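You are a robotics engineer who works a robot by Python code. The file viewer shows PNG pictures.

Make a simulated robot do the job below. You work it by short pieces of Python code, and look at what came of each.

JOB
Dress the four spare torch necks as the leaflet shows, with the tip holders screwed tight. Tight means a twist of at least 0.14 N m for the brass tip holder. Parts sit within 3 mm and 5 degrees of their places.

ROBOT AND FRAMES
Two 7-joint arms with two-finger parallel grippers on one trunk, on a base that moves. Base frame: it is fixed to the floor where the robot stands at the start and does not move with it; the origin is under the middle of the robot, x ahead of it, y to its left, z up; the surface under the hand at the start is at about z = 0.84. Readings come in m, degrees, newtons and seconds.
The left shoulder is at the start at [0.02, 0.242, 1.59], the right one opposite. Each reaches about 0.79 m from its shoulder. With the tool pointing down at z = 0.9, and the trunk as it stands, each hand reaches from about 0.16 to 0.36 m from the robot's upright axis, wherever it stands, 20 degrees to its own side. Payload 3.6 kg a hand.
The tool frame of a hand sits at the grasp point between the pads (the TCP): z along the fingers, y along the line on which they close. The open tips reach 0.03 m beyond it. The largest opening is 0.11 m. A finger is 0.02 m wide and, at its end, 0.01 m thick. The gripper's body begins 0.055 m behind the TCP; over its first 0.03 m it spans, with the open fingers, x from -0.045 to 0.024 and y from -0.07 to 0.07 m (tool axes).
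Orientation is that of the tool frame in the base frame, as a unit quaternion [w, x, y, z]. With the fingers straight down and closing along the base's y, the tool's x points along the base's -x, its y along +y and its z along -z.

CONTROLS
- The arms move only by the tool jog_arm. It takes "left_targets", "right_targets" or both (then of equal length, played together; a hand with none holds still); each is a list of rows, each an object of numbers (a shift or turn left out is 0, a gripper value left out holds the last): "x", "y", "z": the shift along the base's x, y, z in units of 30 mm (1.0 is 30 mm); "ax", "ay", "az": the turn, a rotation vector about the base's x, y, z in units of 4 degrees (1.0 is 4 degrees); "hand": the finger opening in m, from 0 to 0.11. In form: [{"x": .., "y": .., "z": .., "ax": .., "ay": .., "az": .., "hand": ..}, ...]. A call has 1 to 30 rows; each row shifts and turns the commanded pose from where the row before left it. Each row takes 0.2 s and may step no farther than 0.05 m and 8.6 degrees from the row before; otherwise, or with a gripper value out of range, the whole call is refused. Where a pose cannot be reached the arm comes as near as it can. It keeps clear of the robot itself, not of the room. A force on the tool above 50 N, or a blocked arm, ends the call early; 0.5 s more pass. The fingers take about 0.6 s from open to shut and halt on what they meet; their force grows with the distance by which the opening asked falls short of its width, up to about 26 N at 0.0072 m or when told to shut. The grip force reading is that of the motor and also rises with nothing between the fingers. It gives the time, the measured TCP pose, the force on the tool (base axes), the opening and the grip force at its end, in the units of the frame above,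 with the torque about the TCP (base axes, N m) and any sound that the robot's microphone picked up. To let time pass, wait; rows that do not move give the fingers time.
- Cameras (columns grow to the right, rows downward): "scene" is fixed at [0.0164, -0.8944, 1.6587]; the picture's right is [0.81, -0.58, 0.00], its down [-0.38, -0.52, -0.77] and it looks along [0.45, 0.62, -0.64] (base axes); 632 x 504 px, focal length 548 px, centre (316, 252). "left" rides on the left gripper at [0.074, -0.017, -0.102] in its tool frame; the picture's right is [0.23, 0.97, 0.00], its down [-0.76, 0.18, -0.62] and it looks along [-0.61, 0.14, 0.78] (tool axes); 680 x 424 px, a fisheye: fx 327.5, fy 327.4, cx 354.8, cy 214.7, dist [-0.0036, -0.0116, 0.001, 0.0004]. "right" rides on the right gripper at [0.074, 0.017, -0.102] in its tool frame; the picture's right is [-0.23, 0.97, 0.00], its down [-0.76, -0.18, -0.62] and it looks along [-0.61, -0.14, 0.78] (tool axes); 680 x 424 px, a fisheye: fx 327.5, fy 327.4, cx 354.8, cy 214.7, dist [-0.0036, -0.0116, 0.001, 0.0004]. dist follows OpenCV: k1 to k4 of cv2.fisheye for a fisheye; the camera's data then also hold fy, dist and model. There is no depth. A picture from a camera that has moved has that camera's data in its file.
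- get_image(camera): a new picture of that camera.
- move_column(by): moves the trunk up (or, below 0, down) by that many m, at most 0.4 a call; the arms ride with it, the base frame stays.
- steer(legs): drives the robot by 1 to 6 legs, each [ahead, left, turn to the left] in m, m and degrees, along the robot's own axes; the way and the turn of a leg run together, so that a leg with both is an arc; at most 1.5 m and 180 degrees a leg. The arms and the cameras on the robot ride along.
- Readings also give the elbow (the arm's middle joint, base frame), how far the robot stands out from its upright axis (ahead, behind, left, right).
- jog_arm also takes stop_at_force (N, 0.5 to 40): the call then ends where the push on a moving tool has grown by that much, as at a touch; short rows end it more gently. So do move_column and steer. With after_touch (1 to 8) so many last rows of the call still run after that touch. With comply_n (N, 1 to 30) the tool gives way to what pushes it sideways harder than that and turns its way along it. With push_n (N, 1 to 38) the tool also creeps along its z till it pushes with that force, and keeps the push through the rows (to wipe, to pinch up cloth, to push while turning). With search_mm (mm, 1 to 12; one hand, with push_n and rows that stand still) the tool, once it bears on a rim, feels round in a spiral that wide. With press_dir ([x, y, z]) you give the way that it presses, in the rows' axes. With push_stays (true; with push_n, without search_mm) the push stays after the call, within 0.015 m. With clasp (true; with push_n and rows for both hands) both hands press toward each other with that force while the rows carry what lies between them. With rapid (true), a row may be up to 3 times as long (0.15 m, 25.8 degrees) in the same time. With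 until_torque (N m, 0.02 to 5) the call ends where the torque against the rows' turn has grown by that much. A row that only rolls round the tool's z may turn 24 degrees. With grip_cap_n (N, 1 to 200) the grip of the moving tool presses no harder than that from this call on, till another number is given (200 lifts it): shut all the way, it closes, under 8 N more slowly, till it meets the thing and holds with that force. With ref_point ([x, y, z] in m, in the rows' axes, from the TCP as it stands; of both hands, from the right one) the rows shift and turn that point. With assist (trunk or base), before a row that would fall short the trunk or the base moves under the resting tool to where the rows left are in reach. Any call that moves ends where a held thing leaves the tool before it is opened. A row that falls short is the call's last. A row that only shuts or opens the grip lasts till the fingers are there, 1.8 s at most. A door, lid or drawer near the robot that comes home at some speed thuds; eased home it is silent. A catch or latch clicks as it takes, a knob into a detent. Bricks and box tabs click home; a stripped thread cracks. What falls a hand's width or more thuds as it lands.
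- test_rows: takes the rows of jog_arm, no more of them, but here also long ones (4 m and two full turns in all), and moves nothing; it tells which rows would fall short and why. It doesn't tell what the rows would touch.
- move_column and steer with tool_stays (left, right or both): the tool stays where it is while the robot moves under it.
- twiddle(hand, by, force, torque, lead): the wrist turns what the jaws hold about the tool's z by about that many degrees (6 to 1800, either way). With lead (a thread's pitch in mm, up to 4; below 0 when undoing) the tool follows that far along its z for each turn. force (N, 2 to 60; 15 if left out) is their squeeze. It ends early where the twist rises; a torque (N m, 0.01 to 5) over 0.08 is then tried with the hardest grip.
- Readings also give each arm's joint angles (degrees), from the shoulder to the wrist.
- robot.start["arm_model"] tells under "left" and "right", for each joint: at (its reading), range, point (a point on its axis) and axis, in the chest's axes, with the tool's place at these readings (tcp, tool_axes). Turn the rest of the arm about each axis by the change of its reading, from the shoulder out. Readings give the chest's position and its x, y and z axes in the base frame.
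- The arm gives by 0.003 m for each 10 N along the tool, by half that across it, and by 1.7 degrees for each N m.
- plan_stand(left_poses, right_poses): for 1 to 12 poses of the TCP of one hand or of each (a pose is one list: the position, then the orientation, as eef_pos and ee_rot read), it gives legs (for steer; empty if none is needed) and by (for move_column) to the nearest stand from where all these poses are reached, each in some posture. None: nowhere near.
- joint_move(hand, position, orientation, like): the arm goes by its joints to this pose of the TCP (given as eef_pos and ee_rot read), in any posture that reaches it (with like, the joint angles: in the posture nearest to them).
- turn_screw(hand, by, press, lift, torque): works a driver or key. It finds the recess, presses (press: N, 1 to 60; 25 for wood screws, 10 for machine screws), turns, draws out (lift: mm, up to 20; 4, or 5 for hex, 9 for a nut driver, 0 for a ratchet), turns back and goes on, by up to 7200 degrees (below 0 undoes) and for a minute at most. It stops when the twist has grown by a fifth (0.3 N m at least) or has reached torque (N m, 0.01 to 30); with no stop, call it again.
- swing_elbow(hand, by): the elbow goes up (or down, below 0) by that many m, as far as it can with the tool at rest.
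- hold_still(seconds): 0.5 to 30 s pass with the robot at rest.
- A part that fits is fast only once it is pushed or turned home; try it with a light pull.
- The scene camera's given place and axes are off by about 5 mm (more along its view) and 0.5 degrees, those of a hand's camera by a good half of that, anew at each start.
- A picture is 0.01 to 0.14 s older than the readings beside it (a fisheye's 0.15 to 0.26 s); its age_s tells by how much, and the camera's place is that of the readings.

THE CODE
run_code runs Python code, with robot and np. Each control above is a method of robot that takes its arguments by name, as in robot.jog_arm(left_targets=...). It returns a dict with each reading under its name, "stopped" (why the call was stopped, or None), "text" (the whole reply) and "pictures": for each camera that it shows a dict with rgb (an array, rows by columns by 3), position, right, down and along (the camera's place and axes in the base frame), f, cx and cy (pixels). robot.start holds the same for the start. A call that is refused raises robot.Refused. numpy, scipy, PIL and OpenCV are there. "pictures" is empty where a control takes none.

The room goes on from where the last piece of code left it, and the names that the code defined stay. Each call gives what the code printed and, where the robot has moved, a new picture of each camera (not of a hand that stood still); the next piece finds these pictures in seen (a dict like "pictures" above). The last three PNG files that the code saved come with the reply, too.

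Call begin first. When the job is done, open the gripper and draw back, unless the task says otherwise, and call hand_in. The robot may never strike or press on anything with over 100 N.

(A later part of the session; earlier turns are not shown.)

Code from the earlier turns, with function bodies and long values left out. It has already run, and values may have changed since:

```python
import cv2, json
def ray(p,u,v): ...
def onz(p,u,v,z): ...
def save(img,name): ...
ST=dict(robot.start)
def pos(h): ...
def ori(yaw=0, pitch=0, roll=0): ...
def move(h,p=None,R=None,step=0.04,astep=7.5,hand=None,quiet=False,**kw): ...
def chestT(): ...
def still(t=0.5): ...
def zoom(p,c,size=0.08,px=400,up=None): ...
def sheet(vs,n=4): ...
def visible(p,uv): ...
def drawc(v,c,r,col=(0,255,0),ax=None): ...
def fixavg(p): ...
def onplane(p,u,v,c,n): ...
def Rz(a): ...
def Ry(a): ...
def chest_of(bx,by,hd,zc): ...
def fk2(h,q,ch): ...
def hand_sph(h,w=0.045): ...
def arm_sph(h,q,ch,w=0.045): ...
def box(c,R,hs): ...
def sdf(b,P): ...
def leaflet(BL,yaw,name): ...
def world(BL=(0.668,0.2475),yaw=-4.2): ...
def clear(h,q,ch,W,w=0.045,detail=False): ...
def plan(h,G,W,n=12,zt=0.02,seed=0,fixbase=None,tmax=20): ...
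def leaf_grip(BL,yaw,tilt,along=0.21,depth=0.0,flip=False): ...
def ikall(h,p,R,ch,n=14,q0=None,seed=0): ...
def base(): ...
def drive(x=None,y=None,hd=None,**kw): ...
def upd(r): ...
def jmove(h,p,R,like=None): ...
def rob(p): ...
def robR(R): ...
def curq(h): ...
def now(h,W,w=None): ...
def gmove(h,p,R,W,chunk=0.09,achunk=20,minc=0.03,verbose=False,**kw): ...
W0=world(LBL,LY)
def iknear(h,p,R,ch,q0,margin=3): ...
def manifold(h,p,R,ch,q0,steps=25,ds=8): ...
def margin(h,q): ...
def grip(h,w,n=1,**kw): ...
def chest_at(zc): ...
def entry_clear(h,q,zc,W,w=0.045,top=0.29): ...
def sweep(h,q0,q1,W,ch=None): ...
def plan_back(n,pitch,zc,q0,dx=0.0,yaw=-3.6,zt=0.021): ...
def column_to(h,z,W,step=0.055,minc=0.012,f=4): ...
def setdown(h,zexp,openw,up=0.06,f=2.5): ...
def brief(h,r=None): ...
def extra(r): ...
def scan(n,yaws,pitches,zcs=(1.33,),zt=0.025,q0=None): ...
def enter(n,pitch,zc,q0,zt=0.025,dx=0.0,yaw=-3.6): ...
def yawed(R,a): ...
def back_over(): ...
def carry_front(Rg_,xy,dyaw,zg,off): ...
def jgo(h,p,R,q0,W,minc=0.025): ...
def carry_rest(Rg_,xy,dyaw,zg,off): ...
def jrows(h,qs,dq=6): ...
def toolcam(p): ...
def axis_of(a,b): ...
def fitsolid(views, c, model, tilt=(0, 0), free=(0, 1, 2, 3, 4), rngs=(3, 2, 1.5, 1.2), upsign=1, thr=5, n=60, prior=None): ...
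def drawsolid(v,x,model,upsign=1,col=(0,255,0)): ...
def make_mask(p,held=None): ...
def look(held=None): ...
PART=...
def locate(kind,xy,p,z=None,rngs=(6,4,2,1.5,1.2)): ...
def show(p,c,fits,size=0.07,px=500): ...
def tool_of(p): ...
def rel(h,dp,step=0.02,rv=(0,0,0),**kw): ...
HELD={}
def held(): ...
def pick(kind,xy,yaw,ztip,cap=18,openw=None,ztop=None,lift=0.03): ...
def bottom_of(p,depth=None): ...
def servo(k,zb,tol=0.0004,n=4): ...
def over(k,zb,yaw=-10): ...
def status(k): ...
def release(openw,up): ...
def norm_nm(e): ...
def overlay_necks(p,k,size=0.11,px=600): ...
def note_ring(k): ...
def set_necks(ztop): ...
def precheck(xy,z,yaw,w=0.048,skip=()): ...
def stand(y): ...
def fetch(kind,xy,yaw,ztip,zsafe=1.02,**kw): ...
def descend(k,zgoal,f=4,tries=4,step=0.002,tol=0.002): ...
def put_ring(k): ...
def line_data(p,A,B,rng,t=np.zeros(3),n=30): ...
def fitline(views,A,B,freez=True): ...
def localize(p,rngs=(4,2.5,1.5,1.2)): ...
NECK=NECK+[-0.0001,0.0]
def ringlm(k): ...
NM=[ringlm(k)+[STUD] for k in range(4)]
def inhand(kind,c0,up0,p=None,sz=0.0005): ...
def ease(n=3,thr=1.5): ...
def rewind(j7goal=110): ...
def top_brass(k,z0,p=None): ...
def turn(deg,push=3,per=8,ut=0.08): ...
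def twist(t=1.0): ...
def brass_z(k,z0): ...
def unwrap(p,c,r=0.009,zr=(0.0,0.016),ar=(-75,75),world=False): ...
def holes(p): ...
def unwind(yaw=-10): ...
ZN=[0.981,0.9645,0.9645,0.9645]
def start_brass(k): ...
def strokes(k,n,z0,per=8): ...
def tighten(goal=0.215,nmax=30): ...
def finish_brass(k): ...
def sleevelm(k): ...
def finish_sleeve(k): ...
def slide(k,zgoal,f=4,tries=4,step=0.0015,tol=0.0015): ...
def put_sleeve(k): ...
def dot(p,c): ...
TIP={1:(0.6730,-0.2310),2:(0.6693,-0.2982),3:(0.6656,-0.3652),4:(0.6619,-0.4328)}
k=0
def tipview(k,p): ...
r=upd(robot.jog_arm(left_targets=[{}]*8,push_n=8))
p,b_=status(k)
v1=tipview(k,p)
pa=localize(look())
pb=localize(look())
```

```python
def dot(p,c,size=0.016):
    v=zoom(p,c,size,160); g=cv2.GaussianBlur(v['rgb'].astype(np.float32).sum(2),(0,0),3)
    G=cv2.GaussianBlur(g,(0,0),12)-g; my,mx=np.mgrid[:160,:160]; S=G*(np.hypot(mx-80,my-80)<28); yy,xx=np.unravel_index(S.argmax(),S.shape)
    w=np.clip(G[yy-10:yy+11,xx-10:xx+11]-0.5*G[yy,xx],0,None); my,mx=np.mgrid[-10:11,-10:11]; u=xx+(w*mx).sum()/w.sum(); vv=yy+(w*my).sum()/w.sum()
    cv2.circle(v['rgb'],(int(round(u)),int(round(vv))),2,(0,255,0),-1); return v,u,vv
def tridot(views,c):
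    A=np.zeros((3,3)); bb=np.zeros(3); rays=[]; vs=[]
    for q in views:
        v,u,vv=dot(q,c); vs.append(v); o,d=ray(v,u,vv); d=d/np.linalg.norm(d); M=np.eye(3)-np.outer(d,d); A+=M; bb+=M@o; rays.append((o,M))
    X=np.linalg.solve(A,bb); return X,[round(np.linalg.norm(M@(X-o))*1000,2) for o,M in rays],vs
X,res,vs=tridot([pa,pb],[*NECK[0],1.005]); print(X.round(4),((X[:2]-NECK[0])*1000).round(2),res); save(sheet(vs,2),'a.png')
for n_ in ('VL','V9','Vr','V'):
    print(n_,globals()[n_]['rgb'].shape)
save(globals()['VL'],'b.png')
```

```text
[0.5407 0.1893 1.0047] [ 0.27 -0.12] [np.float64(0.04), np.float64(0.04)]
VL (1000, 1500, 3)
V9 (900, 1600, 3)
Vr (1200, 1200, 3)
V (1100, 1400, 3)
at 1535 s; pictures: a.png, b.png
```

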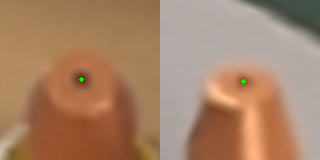

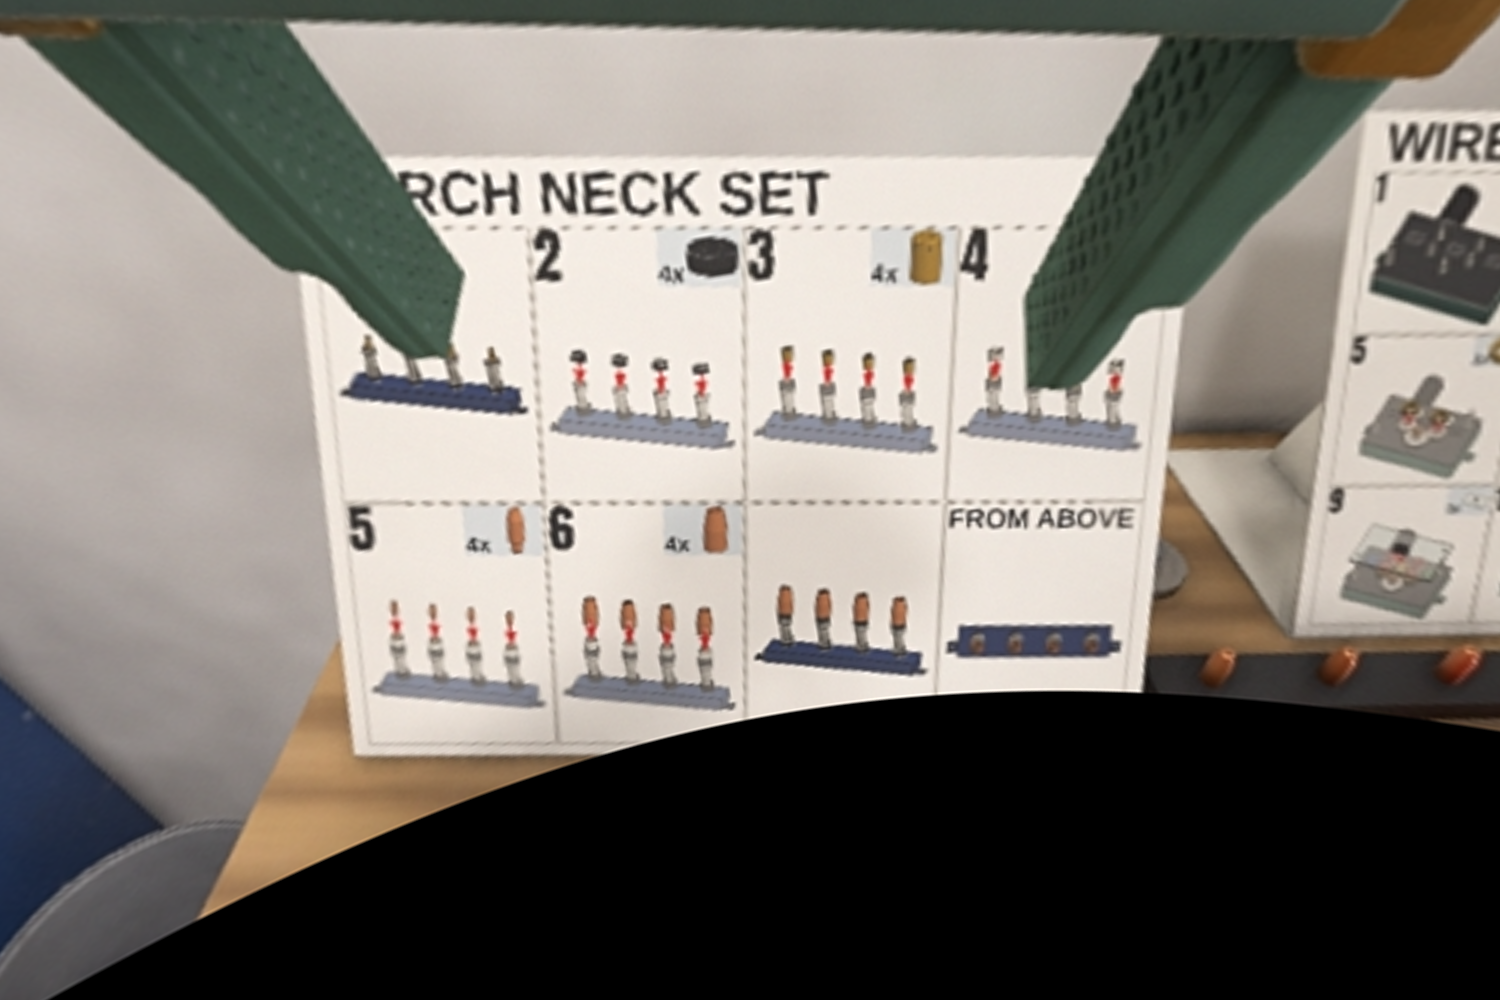

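```python
def over(k,zb,yaw=-10):
    off=HELD['c'][2]+PART[HELD['kind']]['h']; zs=max(1.028+off,zb+off+0.012)
    if pos('left')[2]<zs-0.005: move('left',[*pos('left')[:2],zs],None,quiet=True)
    ok=gmove('left',[*NECK[k],zs],ori(yaw,0),W0,chunk=0.15,achunk=40,minc=0.015)
    if ok: move('left',[*NECK[k],zb+off],ori(yaw,0),step=0.01,quiet=True,stop_at_force=4)
    return ok
NM[0]=sleevelm(0)[:2]+[(1.0042,0.0035,[(0,354)],0.0002,-0.0001)]
def get_tip(i,yaw):
    stand(-0.42)
    if not precheck(TIP[i],0.861+0.03,yaw,0.028,('tips',)): return False
    if not gmove('left',[*TIP[i],1.02],ori(yaw,0),W0,chunk=0.15,achunk=40,minc=0.015): return False
    move('left',[*TIP[i],0.97],ori(yaw,0),quiet=True,stop_at_force=4)
    return pick('tip',TIP[i],yaw,0.861,cap=18,openw=0.028,ztop=0.881,lift=0.035)
# back over the bench first, clear of the necks
ok=get_tip(4,-5); print(ok)
```

```text
left pos [ 0.5009 -0.0915  1.0592] z [-0.002  0.002 -1.   ] yaw -19.9 F [-0.1, -0.5, -0.2] T [0.02, 0.0, 0.0] w 0.0299 g 0.1 t 1538.1
  q [  46.2   58.5  -60.9  133.4  106.2 -119.4  108.6] elbow [0.4616, 0.1893, 1.2309] chest z 1.3519 clear (np.float64(0.0598), 'neck3', 8)
base [0.1275, -0.4246, -20.4] None [0.362, 0.325, 0.566, 0.437] chest [0.1425, -0.4249, 1.3522]
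precheck -5 [ 51.  20. -67.  61.  81. -92.  80.] err 0.0 (np.float64(0.0305), 'Frib02', 38)
left pos [ 0.6621 -0.4327  1.0209] z [ 0.     0.006 -1.   ] yaw -5.0 F [-0.5, 0.2, -0.4] T [0.01, 0.0, 0.02] w 0.0299 g 0.1 t 1542.4
  q [  57.6   26.6  -60.9   80.5   97.1 -117.3   99.2] elbow [0.5177, -0.1838, 1.1972] chest z 1.3536 clear (np.float64(0.0581), 'Frib02', 38)
found [ 0.6623 -0.434 ] (0.19, 86) off [ 2.299  -0.0489]
at grasp off [ 0.9098 -0.5115] (0.25, 86) tcp z 0.8915
left pos [ 0.6623 -0.434   0.8903] z [ 0.004 -0.002 -1.   ] yaw -5.2 F [-1.3, -0.2, 1.7] T [0.01, -0.01, 0.0] w 0.0105 g 16.2 t 1552.4
in hand [ 0.52  0.27 10.44] z prior 10.5 tilt [0.7 0.2] (0.05, 56)
left pos [ 0.6634 -0.4335  0.9252] z [ 0.004 -0.002 -1.   ] yaw -5.2 F [0.5, -0.3, -0.3] T [0.02, 0.01, 0.02] w 0.0105 g 16.8 t 1554.3
True
at 1554 s; pictures: scene, right, left, a.png
```

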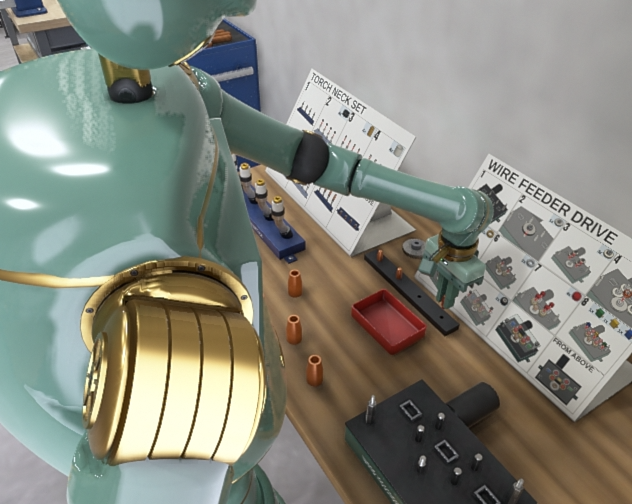

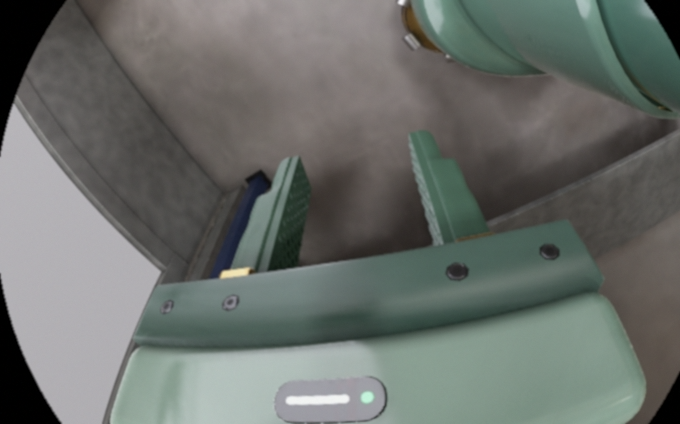

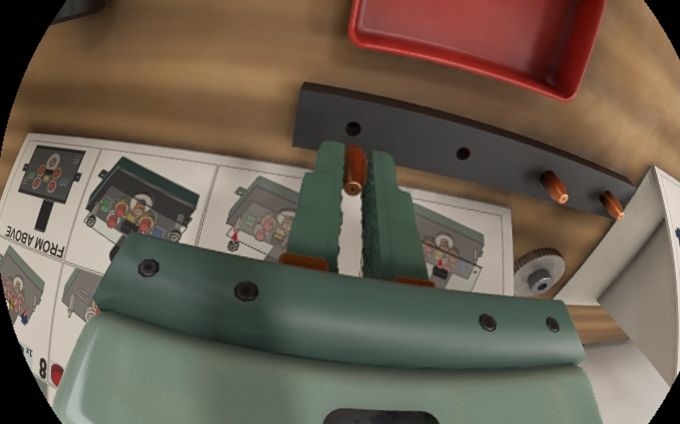

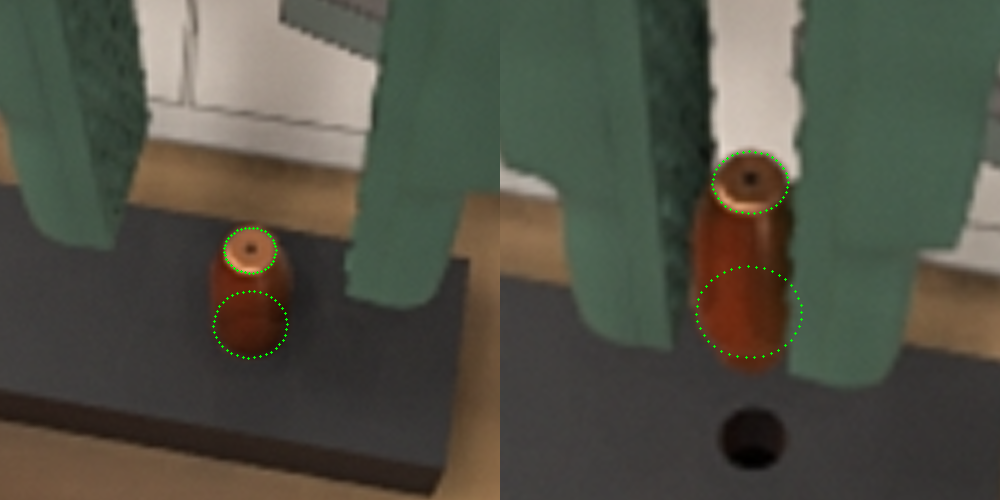

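```python
def put_tip(k):
    stand(-0.21)
    v=inhand('tiph',HELD['c'],HELD['up'],sz=0.0003); save(v,'b.png')
    if not over(k,0.980+0.010): return False
    p,e=servo(k,0.980+0.003,tol=0.0003,n=4)
    if np.linalg.norm(e[:2])>0.0003: rel('left',[*(e[:2]*0.6),0])
    for i in range(5):
        r=rel('left',[0,0,-0.014 if i==0 else -0.010],step=0.001,stop_at_force=3); p,b_=status(k)
        if b_[2]<0.974: break
        r=still(0.8); F=np.array(ST['left_contact_force']); off=b_[:2]-NECK[k]; print('  F',F)
        if b_[2]>0.9795 and np.linalg.norm(F[:2])<1.2: d=-off*0.8
        else: d=F[:2]*0.0003
        rel('left',[*d,0.0002])
    save(tipview(k,p),'a.png')
    return b_[2]<0.974
def finish_tip(k):
    ease(thr=1.0); upd(robot.jog_arm(left_targets=[{}]*6,push_n=7)); p,b_=status(k)
    rel('left',[0,0,0.0012]); release(0.03,0.05); ZN[k]=1.006; set_necks(ZN); NM[k]=sleevelm(k)[:2]
    p=localize(look()); v,u,vv=dot(p,[*NECK[k],1.0047]); c=onz(v,u,vv,1.0047); d=c[:2]-NECK[k]; print('top off',(d*1000).round(2))
    NM[k]=NM[k]+[(1.0042,0.0035,[(0,354)],*d)]; save(zoom(p,[*NECK[k],0.98],0.07,600),'c.png')
ok=put_tip(1); print(ok)
```

```text
left pos [ 0.4998 -0.3022  1.0625] z [ 0.003  0.004 -1.   ] yaw -19.8 F [0.2, -0.1, -0.3] T [-0.03, 0.01, 0.02] w 0.0105 g 15.6 t 1558.2
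  q [  45.8   58.6  -60.1  134.   106.8 -120.3  109.5] elbow [0.4642, -0.0166, 1.2296] chest z 1.3533 clear (np.float64(0.1673), 'noz4', 1)
base [0.1277, -0.2059, -20.4] None [0.361, 0.306, 0.566, 0.438] chest [0.1424, -0.2113, 1.3538]
in hand [ 0.55 -0.02 10.39] z prior 10.4 tilt [1.5 0.2] (0.06, 60)
left pos [0.5358 0.1129 1.0676] z [ 0.     0.004 -1.   ] yaw -10.0 F [0.7, -0.1, -0.5] T [0.0, 0.01, 0.01] w 0.0105 g 16.1 t 1564.3
  q [ 31.4  99.9 -55.  126.8 102.6 -76.2  64.2] elbow [0.3545, 0.2995, 1.3855] chest z 1.3535 clear (np.float64(0.0693), 'neck1', 1)
 err mm [  2.55   2.12 -10.76] tilt [-0.2  -1.61] t [ 0.2 -0.6  1.2] (0.18, 332)
 err mm [0.01 1.03 0.01] tilt [0.01 0.07] t [-0.4 -0.5  1.1] (0.17, 315)
 err mm [ 0.01 -0.5   0.27] tilt [-0.03  0.11] t [-0.8 -0.9  0.7] (0.15, 313)
 err mm [-0.17 -0.48 -0.35] tilt [0.   0.07] t [-0.3  0.2 -0.3] (0.2, 312)
  >> stopped in row 14 (left hand): touch
 bottom z 0.9718 off [-0.16  0.01] F [0.0, -0.3, 1.9] T [0.02, 0.02, 0.0] w 0.0105 (0.2, 308)
True
at 1574 s; pictures: scene, right, left, b.png, a.png
```

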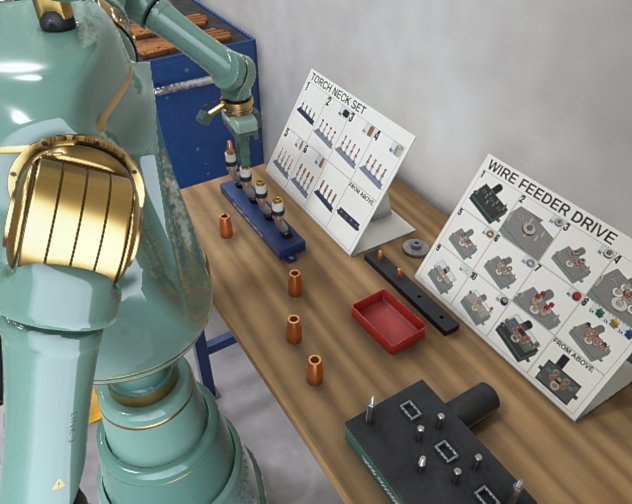

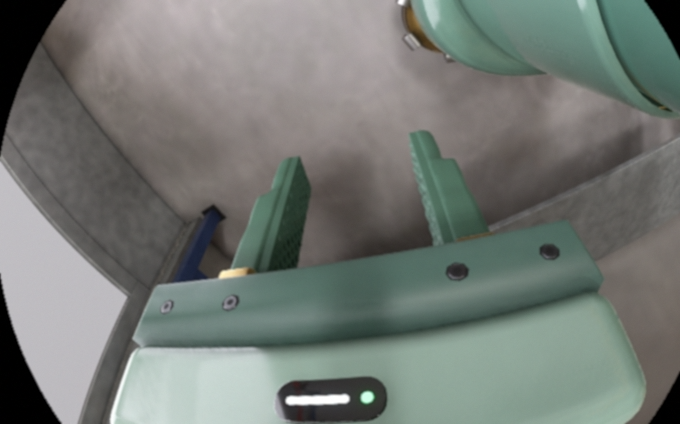

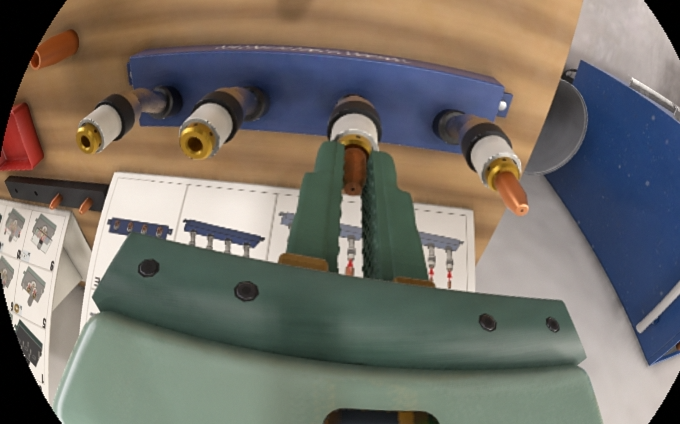

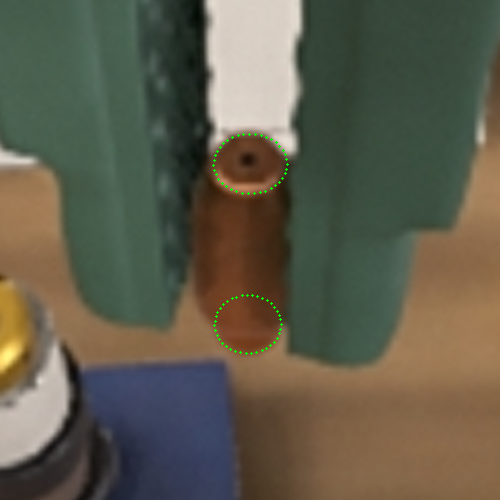

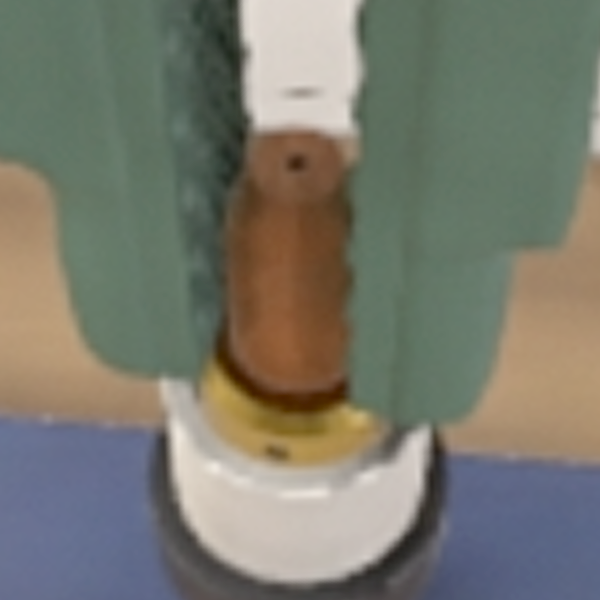

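```python
k=1
upd(robot.jog_arm(left_targets=[{}]*6,push_n=10)); p,b_=status(k)
r=rel('left',[0,0,0.005],step=0.001,stop_at_force=14); still(0.6); p,b_=status(k); v1=tipview(k,p)
r=rel('left',[0,0,-0.008],step=0.001,stop_at_force=3); p,b_=status(k); save(sheet([v1,tipview(k,p)],2),'a.png')
if b_[2]<0.9735: finish_tip(1)
```

```text
bottom z 0.9715 off [ 0.03 -0.06] F [-1.1, 0.7, 8.4] T [0.03, 0.05, -0.02] w 0.0105 (0.18, 310)
 bottom z 0.9722 off [ 0.13 -0.03] F [-0.3, -0.9, -0.3] T [-0.04, 0.01, 0.02] w 0.0105 (0.21, 312)
  >> stopped in row 4 (left hand): touch
 bottom z 0.9714 off [0.08 0.  ] F [-0.1, 0.3, 0.8] T [0.0, 0.04, 0.02] w 0.0105 (0.2, 311)
 bottom z 0.9714 off [ 0.18 -0.05] F [-1.6, 0.2, 8.6] T [0.01, 0.02, 0.02] w 0.0105 (0.19, 311)
left pos [0.5364 0.1106 1.0625] z [ 0.03  -0.005 -1.   ] yaw -10.0 F [-0.2, 0.3, -0.9] T [0.0, -0.02, 0.01] w 0.0303 g 0.0 t 1587.1
top off [ 0.34 -0.11]
at 1588 s; pictures: scene, left, a.png, c.png
```

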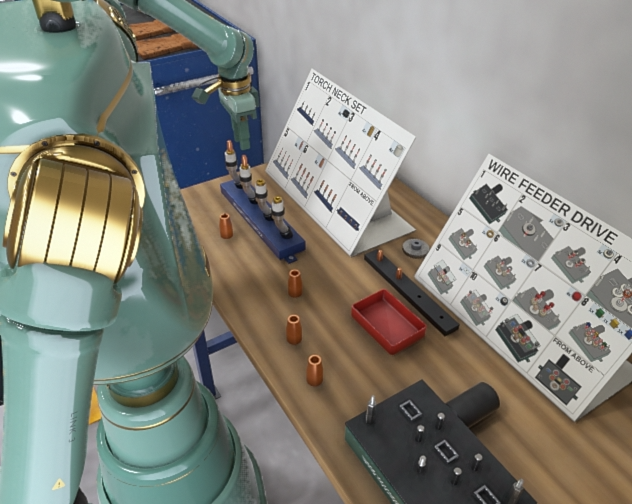

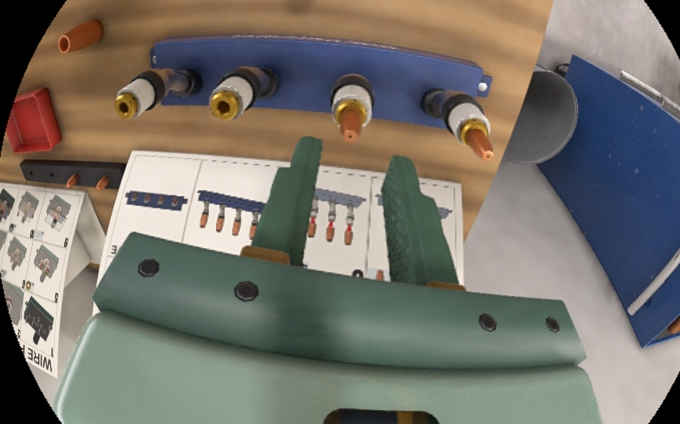

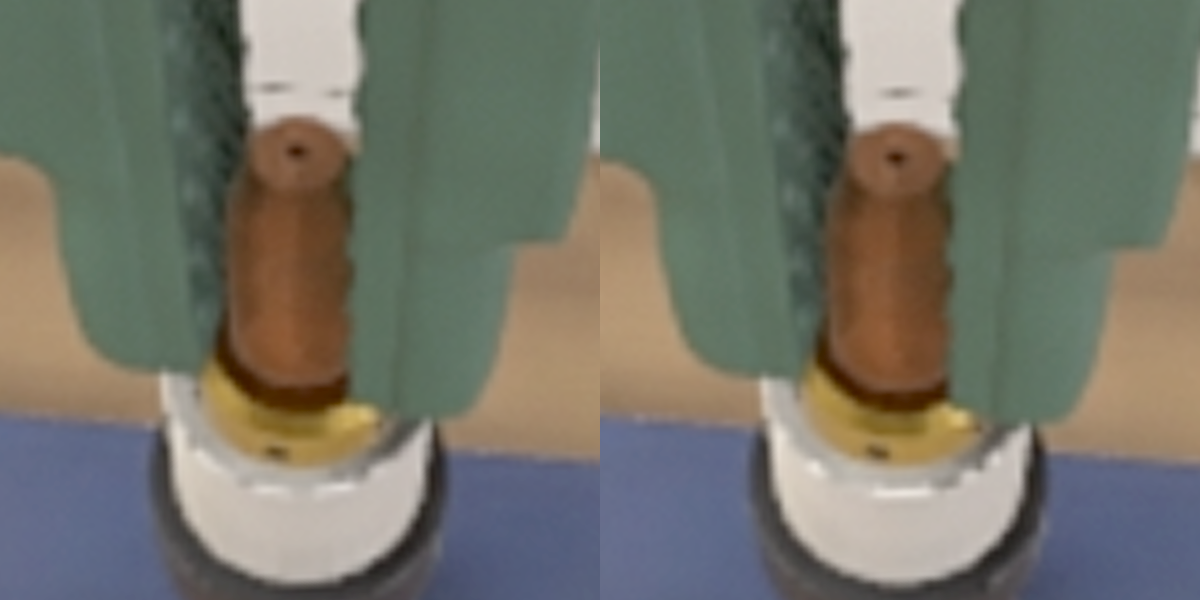

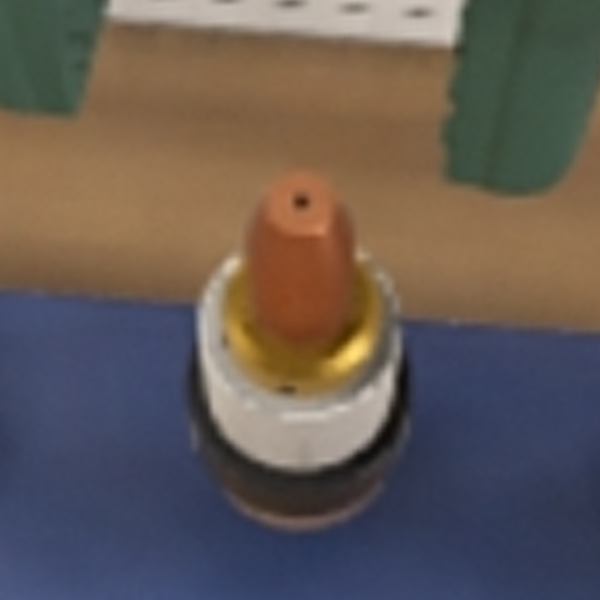

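```python
ok=get_tip(2,-10); print(ok)
if ok: ok=put_tip(2); print(ok)
if ok: finish_tip(2)
```

```text
left pos [ 0.4985 -0.0853  1.0633] z [ 0.  0. -1.] yaw -19.7 F [-0.6, 0.0, -0.8] T [-0.03, 0.03, 0.03] w 0.0303 g 0.1 t 1590.1
  q [  43.9   59.2  -58.1  134.3  106.6 -120.3  108.8] elbow [0.4586, 0.1979, 1.2267] chest z 1.3524 clear (np.float64(0.062), 'neck3', 7)
base [0.1304, -0.4179, -20.8] None [0.359, 0.324, 0.568, 0.438] chest [0.1397, -0.4239, 1.3531]
precheck -10 [ 43.  39. -59.  74.  82. -91.  67.] err 0.0 (np.float64(0.0435), 'Frib02', 15)
left pos [ 0.6673 -0.3007  1.0197] z [-0.002 -0.004 -1.   ] yaw -10.0 F [0.7, -0.9, -0.6] T [0.01, -0.05, 0.02] w 0.0303 g 0.0 t 1594.5
  q [  48.4   45.9  -51.9   92.7  100.  -115.6   84.8] elbow [0.4866, -0.0777, 1.2045] chest z 1.3538 clear (np.float64(0.0678), 'Frib02', 14)
found [ 0.671  -0.2982] (0.18, 86) off [1.4172 0.3847]
at grasp off [-1.1131  0.3883] (0.18, 86) tcp z 0.8899
left pos [ 0.6711 -0.2975  0.8903] z [-0.002 -0.004 -1.   ] yaw -10.4 F [0.0, -0.2, 0.2] T [0.01, -0.03, 0.03] w 0.011 g 16.1 t 1604.9
in hand [ 0.49 -0.02  8.77] z prior 8.9 tilt [0.1 0.2] (0.06, 60)
left pos [ 0.671  -0.2978  0.9247] z [-0.002 -0.004 -1.   ] yaw -10.4 F [0.3, 0.7, -0.3] T [0.02, -0.01, 0.04] w 0.011 g 16.4 t 1606.8
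True
left pos [ 0.5015 -0.2982  1.061 ] z [ 0.004  0.001 -1.   ] yaw -19.5 F [0.5, 0.6, 0.4] T [0.01, 0.0, -0.03] w 0.011 g 16.3 t 1610.1
  q [  43.9   59.2  -58.2  133.6  106.1 -119.9  108.2] elbow [0.4579, -0.0141, 1.2289] chest z 1.3541 clear (np.float64(0.1669), 'noz4', 1)
base [0.122, -0.2124, -20.6] None [0.361, 0.302, 0.568, 0.438] chest [0.1381, -0.2164, 1.3523]
in hand [ 0.57 -0.03  8.69] z prior 8.8 tilt [0.6 0.2] (0.06, 63)
left pos [0.5329 0.0315 1.0707] z [-0.002 -0.004 -1.   ] yaw -10.1 F [0.8, 0.0, -0.7] T [0.01, 0.02, 0.03] w 0.011 g 15.8 t 1615.0
  q [ 33.5  85.3 -49.1 130.4 103.8 -94.5  83.8] elbow [0.388, 0.2756, 1.3207] chest z 1.3524 clear (np.float64(0.0699), 'neck2', 8)
 err mm [ 3.05  0.97 -5.58] tilt [-0.51 -0.46] t [-0.1  0.8  0.2] (0.22, 304)
 err mm [ 0.27  0.16 -0.1 ] tilt [ 0.1  -0.24] t [ 0.2  0.9 -0.5] (0.2, 302)
 err mm [ 0.3   0.29 -0.2 ] tilt [ 0.11 -0.24] t [ 0.2  0.9 -0.4] (0.2, 300)
 err mm [-0.52 -0.67  0.26] tilt [ 0.14 -0.27] t [ 0.5 -0.1  0.1] (0.19, 305)
  >> stopped in row 6 (left hand): touch
 bottom z 0.9784 off [-0.11 -0.08] F [-0.7, 0.5, -1.1] T [0.0, 0.08, 0.02] w 0.011 (0.22, 308)
  F [-1.1  0.3 -1.5]
  >> stopped in row 3 (left hand): touch
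 bottom z 0.9788 off [-0.07 -0.07] F [-0.6, 0.2, 0.4] T [0.02, 0.05, -0.02] w 0.011 (0.22, 303)
  F [-1.7 -0.8  0.7]
  >> stopped in row 10 (left hand): touch
 bottom z 0.9717 off [-0.27  0.01] F [-0.3, 0.3, 1.5] T [-0.02, 0.01, -0.02] w 0.011 (0.21, 301)
True
 bottom z 0.9717 off [-0.52  0.11] F [-0.5, 0.9, 7.2] T [0.04, 0.03, 0.0] w 0.011 (0.23, 300)
left pos [0.5303 0.0291 1.0621] z [ 0.005 -0.007 -1.   ] yaw -10.0 F [0.1, 0.1, -0.6] T [0.03, -0.03, -0.04] w 0.0298 g 0.0 t 1639.0
top off [-0.06  0.08]
at 1639 s; pictures: scene, right, left, b.png, a.png, c.png
```

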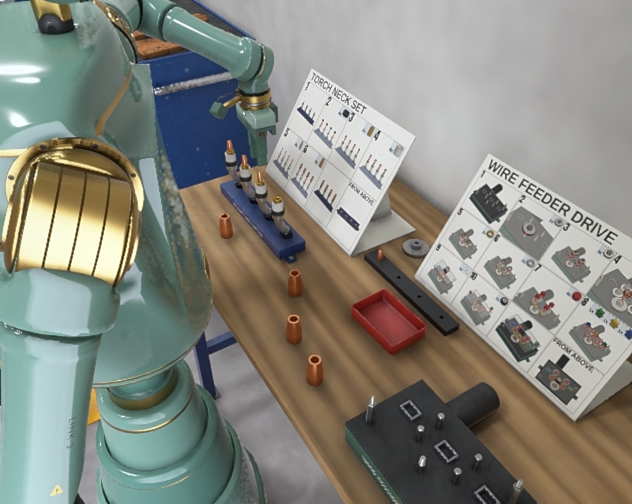

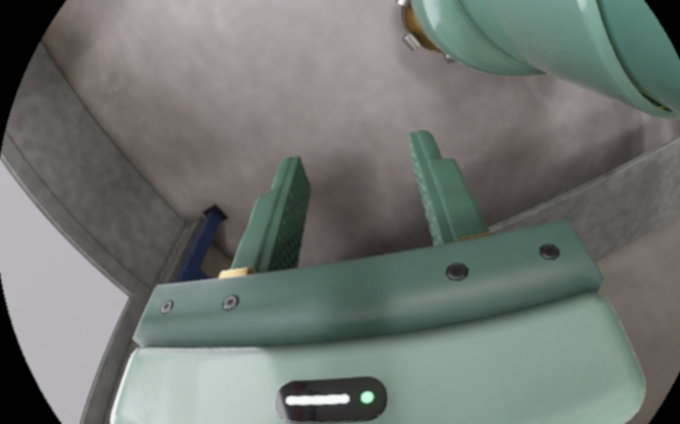

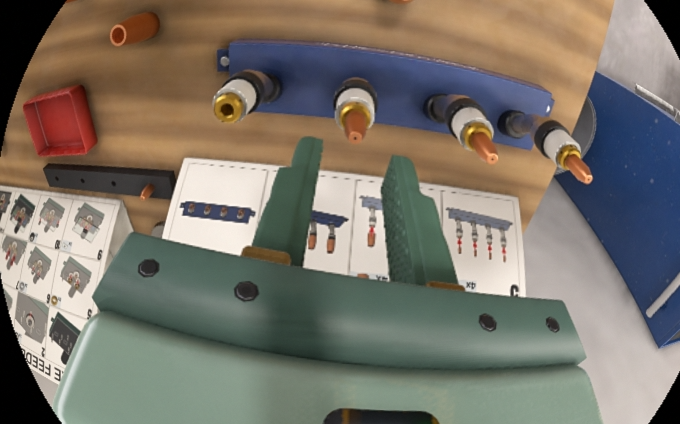

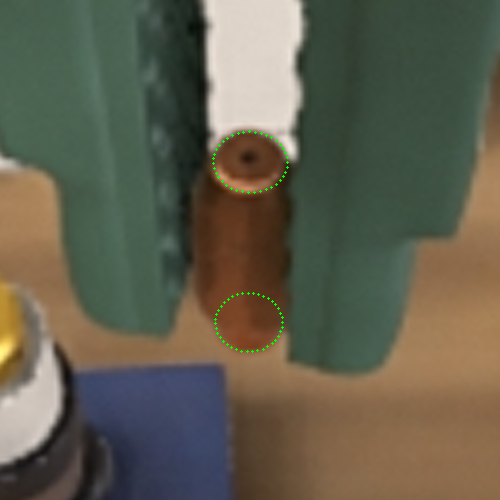

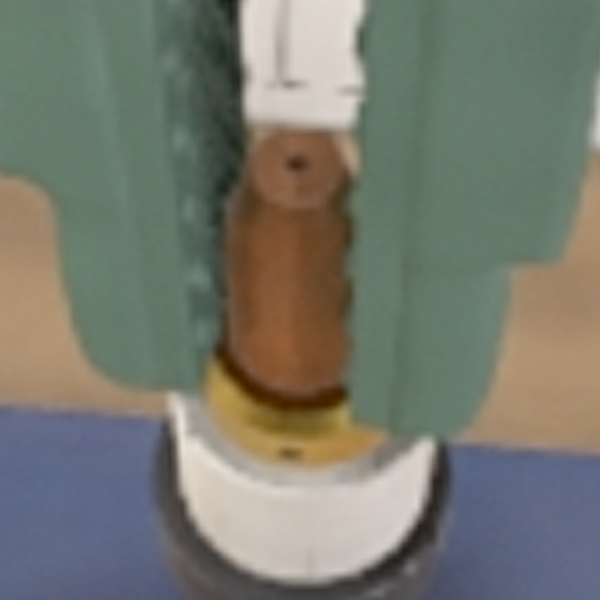

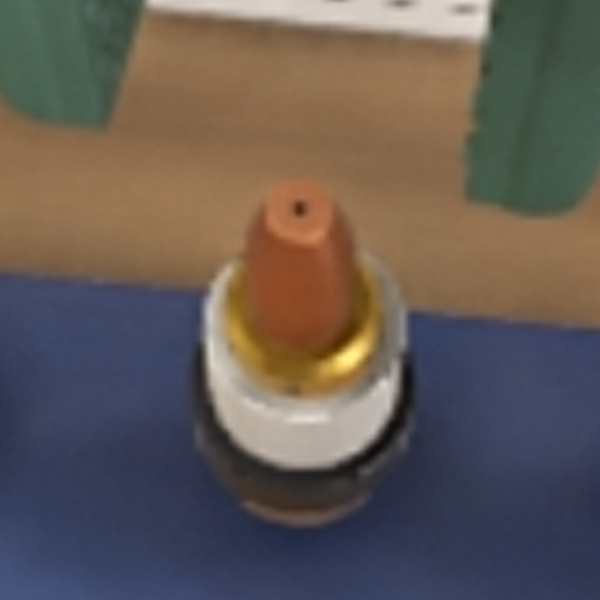

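```python
stand(-0.42)
TIP[1]=(0.6748,-0.231)
Wn={k:v for k,v in W0.items() if k not in('tips','table')}; Wn={'table':box([0,0,-5],np.eye(3),[1,1,1]),**Wn}
for yaw,pitch in [(-100,0),(-95,0),(-90,0),(-85,0),(45,0),(60,0),(0,10),(0,15),(20,10),(20,15),(30,10),(0,-10),(0,-15),(20,-15)]:
    out=[]
    for z in (0.891,0.93,0.97,1.02):
        q,er=iknear('left',np.array([*TIP[1],z]),ori(yaw,pitch),chestT(),curq('left')); c=clear('left',q,chestT(),Wn,0.028,True); out.append((round(float(c[0])*1000),c[1],c[2]))
    print(yaw,pitch,out)
```

```text
left pos [ 0.4992 -0.0923  1.0607] z [ 0.007  0.003 -1.   ] yaw -20.0 F [-0.4, -0.5, -0.6] T [0.01, 0.04, -0.03] w 0.0298 g 0.0 t 1641.0
  q [  44.9   58.8  -59.1  133.5  106.3 -120.1  108.2] elbow [0.4575, 0.1919, 1.2273] chest z 1.353 clear (np.float64(0.0628), 'neck3', 7)
base [0.1291, -0.4172, -20.6] None [0.363, 0.32, 0.567, 0.438] chest [0.1416, -0.4193, 1.3526]
-100 0 [(23, 'Lrib12', 46), (26, 'Lrib12', 46), (36, 'Lboard', 42), (46, 'Lboard', 42)]
-95 0 [(27, 'Lrib12', 46), (30, 'Lrib12', 46), (31, 'Lboard', 42), (42, 'Lboard', 42)]
-90 0 [(26, 'Lboard', 43), (26, 'Lboard', 42), (26, 'Lboard', 42), (39, 'Lboard', 42)]
-85 0 [(21, 'Lboard', 43), (20, 'Lboard', 42), (22, 'Lboard', 42), (36, 'Lboard', 42)]
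45 0 [(11, 'Lboard', 32), (24, 'Lboard', 26), (38, 'Lboard', 26), (55, 'Lboard', 20)]
60 0 [(13, 'Lboard', 26), (24, 'Lboard', 26), (32, 'Lboard', 20), (44, 'Lboard', 14)]
0 10 [(-4, 'Lboard', 38), (15, 'Lboard', 38), (35, 'Lboard', 38), (55, 'Lboard', 7)]
0 15 [(2, 'Lboard', 38), (21, 'Lboard', 38), (41, 'Lboard', 38), (54, 'Lboard', 7)]
20 10 [(12, 'Lboard', 32), (28, 'Lboard', 32), (43, 'Lboard', 7), (59, 'Lboard', 7)]
20 15 [(18, 'Lboard', 32), (34, 'Lboard', 32), (42, 'Lboard', 7), (57, 'Lboard', 7)]
30 10 [(16, 'Lboard', 32), (33, 'Lboard', 32), (45, 'Lboard', 7), (61, 'Lboard', 7)]
0 -10 [(-10, 'Lboard', 39), (-10, 'Lboard', 38), (10, 'Lboard', 38), (34, 'Lboard', 38)]
0 -15 [(-12, 'Lboard', 40), (-13, 'Lboard', 38), (3, 'Lboard', 38), (28, 'Lboard', 38)]
20 -15 [(-15, 'Lboard', 38), (-3, 'Lboard', 32), (15, 'Lboard', 32), (39, 'Lboard', 32)]
at 1643 s; pictures: scene, right, left
```

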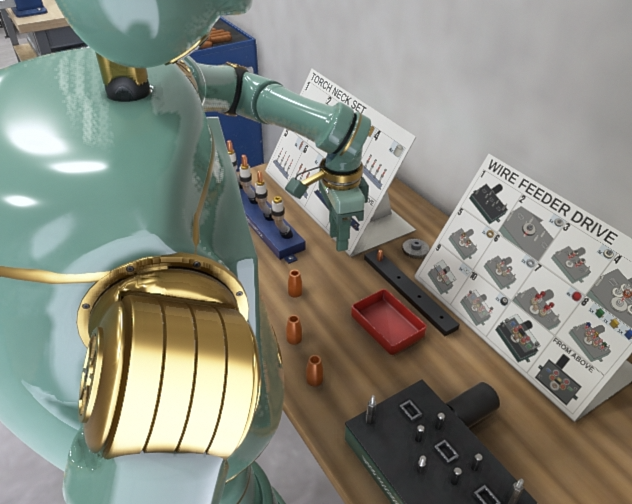

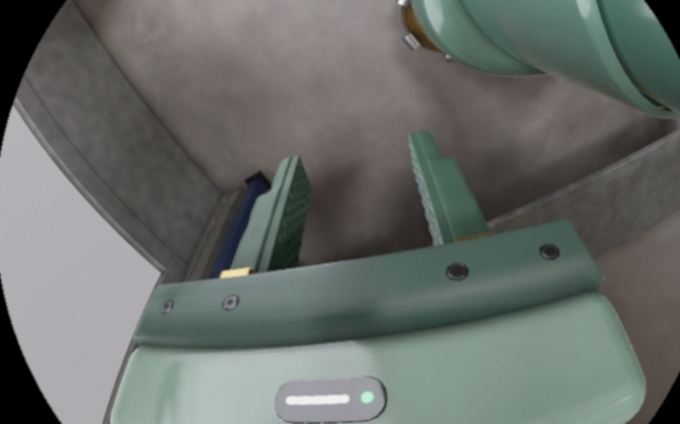

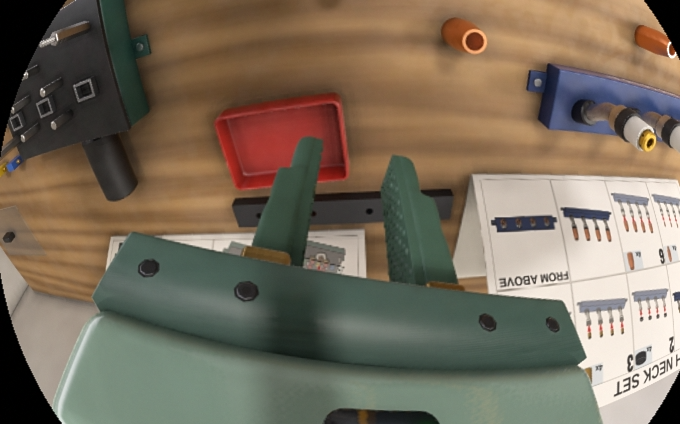

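```python
ok=gmove('left',[0.60,-0.27,1.05],ori(-95,0),W0,chunk=0.15,achunk=40,minc=0.02)
if ok: ok=get_tip(1,-95); print(ok)
```

```text
left pos [ 0.6013 -0.2701  1.0475] z [-0.003  0.    -1.   ] yaw -94.9 F [0.2, 0.0, -0.9] T [0.02, 0.04, 0.0] w 0.0298 g 0.1 t 1646.9
  q [  40.6   55.7  -46.7  113.4  106.1 -120.8   12.5] elbow [0.4591, -0.0213, 1.211] chest z 1.3517 clear (np.float64(0.1279), 'Lboard', 42)
precheck -95 [ 35.  44. -48.  76.  82. -92. -26.] err 0.0 (np.float64(0.0269), 'Lrib12', 46)
left pos [ 0.6719 -0.2324  1.0215] z [-0.001 -0.001 -1.   ] yaw -94.8 F [0.2, -0.3, -0.1] T [0.02, -0.01, 0.0] w 0.0298 g 0.1 t 1648.1
  q [  39.1   51.6  -40.1   94.4   99.7 -117.1   -7.3] elbow [0.4603, -0.0335, 1.2003] chest z 1.352 clear (np.float64(0.0447), 'Lboard', 42)
found [ 0.676  -0.2303] (0.16, 86) off [3.1938 2.3659]
at grasp off [-1.2409  0.1467] (0.19, 86) tcp z 0.893
left pos [ 0.6757 -0.2285  0.8904] z [ 0.007  0.004 -1.   ] yaw -95.2 F [-0.3, -0.2, -1.1] T [-0.01, 0.02, -0.01] w 0.011 g 15.9 t 1658.5
in hand [-1.22  0.2  11.7 ] z prior 12.0 tilt [ 1.  -0.1] (0.12, 60)
left pos [ 0.6756 -0.2308  0.9253] z [ 0.007  0.001 -1.   ] yaw -95.1 F [0.8, 0.1, -0.1] T [-0.01, -0.01, -0.01] w 0.011 g 16.2 t 1660.3
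True
at 1660 s; pictures: scene, left, a.png
```

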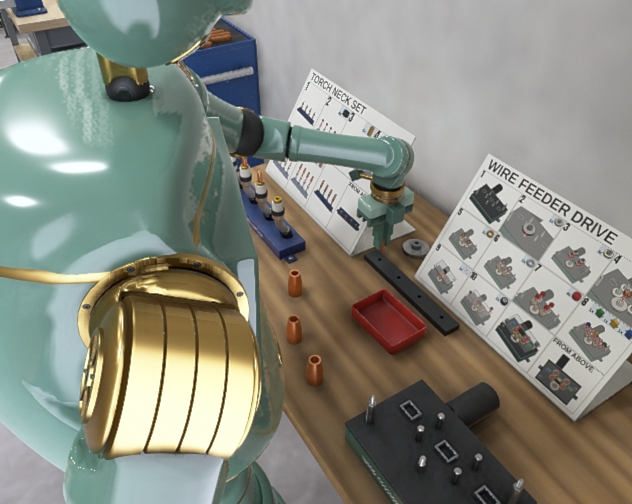

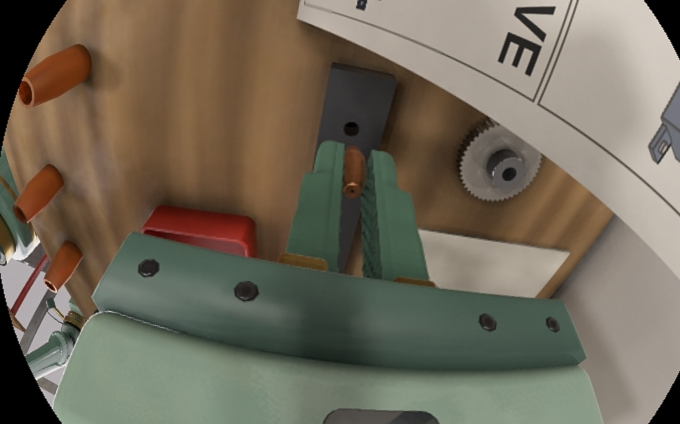

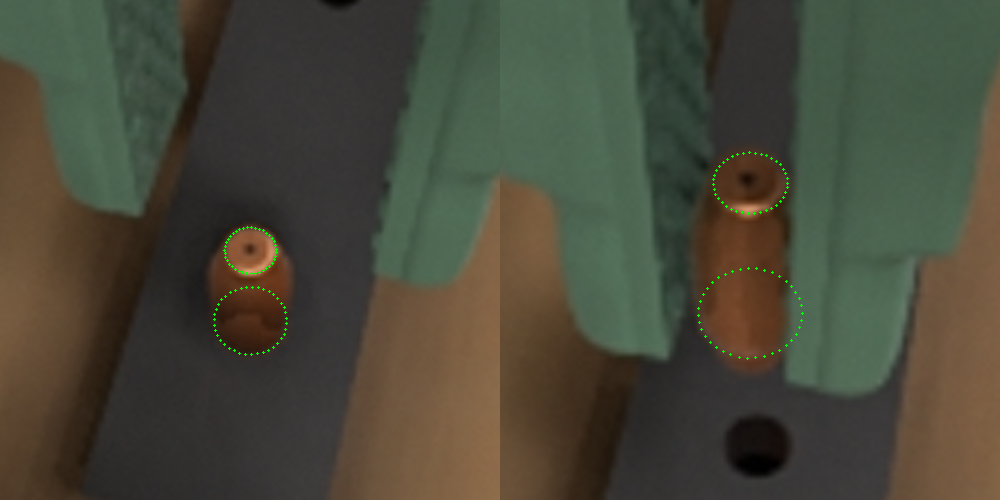

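```python
HELD['c']=HELD['c']+np.array([0.00085,0,-0.0013])
ok=gmove('left',[0.65,-0.245,0.99],ori(-95,0),W0,chunk=0.15,achunk=40,minc=0.015) and gmove('left',[0.58,-0.27,1.06],ori(-95,0),W0,chunk=0.15,achunk=40,minc=0.015)
if ok: ok=put_tip(3); print(ok)
if ok: finish_tip(3)
```

```text
left pos [ 0.6515 -0.242   0.9927] z [-0.003 -0.006 -1.   ] yaw -95.1 F [-0.1, 0.4, 0.2] T [-0.03, 0.01, -0.03] w 0.011 g 16.1 t 1661.4
  q [  34.6   50.6  -40.3   97.1   95.2 -113.6   -6.9] elbow [0.4498, -0.0321, 1.1859] chest z 1.3515 clear (np.float64(0.057), 'Lboard', 42)
left pos [ 0.5801 -0.271   1.06  ] z [-0.001  0.004 -1.   ] yaw -94.8 F [0.9, 0.7, -0.3] T [0.0, 0.01, -0.01] w 0.011 g 16.0 t 1662.5
  q [  40.2   57.5  -46.5  118.8  108.6 -122.7   17.6] elbow [0.4545, -0.0095, 1.2201] chest z 1.3515 clear (np.float64(0.1488), 'Lboard', 42)
left pos [ 0.4991 -0.2979  1.0597] z [ 0.002  0.002 -1.   ] yaw -20.1 F [0.2, 0.2, -1.4] T [-0.04, -0.01, 0.01] w 0.011 g 15.7 t 1666.2
  q [  44.4   58.6  -59.2  133.9  105.9 -119.9  108.5] elbow [0.4581, -0.0125, 1.2264] chest z 1.3523 clear (np.float64(0.1629), 'noz4', 1)
base [0.1271, -0.2042, -20.2] None [0.36, 0.3, 0.564, 0.439] chest [0.1385, -0.2145, 1.3533]
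in hand [-0.45  0.04 10.33] z prior 10.4 tilt [ 0.9 -0.2] (0.06, 63)
left pos [ 0.5272 -0.0519  1.0703] z [-0.004  0.    -1.   ] yaw -9.8 F [0.4, 0.0, -0.3] T [0.0, 0.0, -0.02] w 0.011 g 16.0 t 1670.2
  q [  44.3   66.1  -55.4  130.5  107.8 -114.5  106.7] elbow [0.4422, 0.2215, 1.2531] chest z 1.3529 clear (np.float64(0.0703), 'neck3', 0)
 err mm [ 0.2   0.16 -7.34] tilt [ 0.16 -0.62] t [ 0.3  0.4 -1.1] (0.2, 331)
 err mm [ 0.7   0.16 -0.07] tilt [-0.25 -0.37] t [-0.6 -0.8 -0.2] (0.2, 313)
 err mm [ 0.6   0.02 -0.1 ] tilt [-0.26 -0.36] t [-0.7 -0.7 -0.3] (0.2, 308)
 err mm [-0.1  -0.63  0.24] tilt [-0.26 -0.32] t [ 0.2  0.4 -0.5] (0.22, 309)
  >> stopped in row 14 (left hand): touch
 bottom z 0.9711 off [0.1  0.14] F [0.0, 0.0, 0.7] T [0.03, -0.01, -0.01] w 0.0107 (0.22, 255)
True
 bottom z 0.9712 off [-0.3   0.22] F [-0.5, 0.6, 5.9] T [-0.02, 0.06, 0.01] w 0.0107 (0.21, 257)
left pos [ 0.5245 -0.0501  1.0628] z [ 0.012  0.005 -1.   ] yaw -10.2 F [0.4, 0.1, -0.4] T [0.02, 0.02, 0.0] w 0.03 g 0.0 t 1687.2
top off [0.09 0.22]
at 1688 s; pictures: scene, right, left, b.png, a.png, c.png
```

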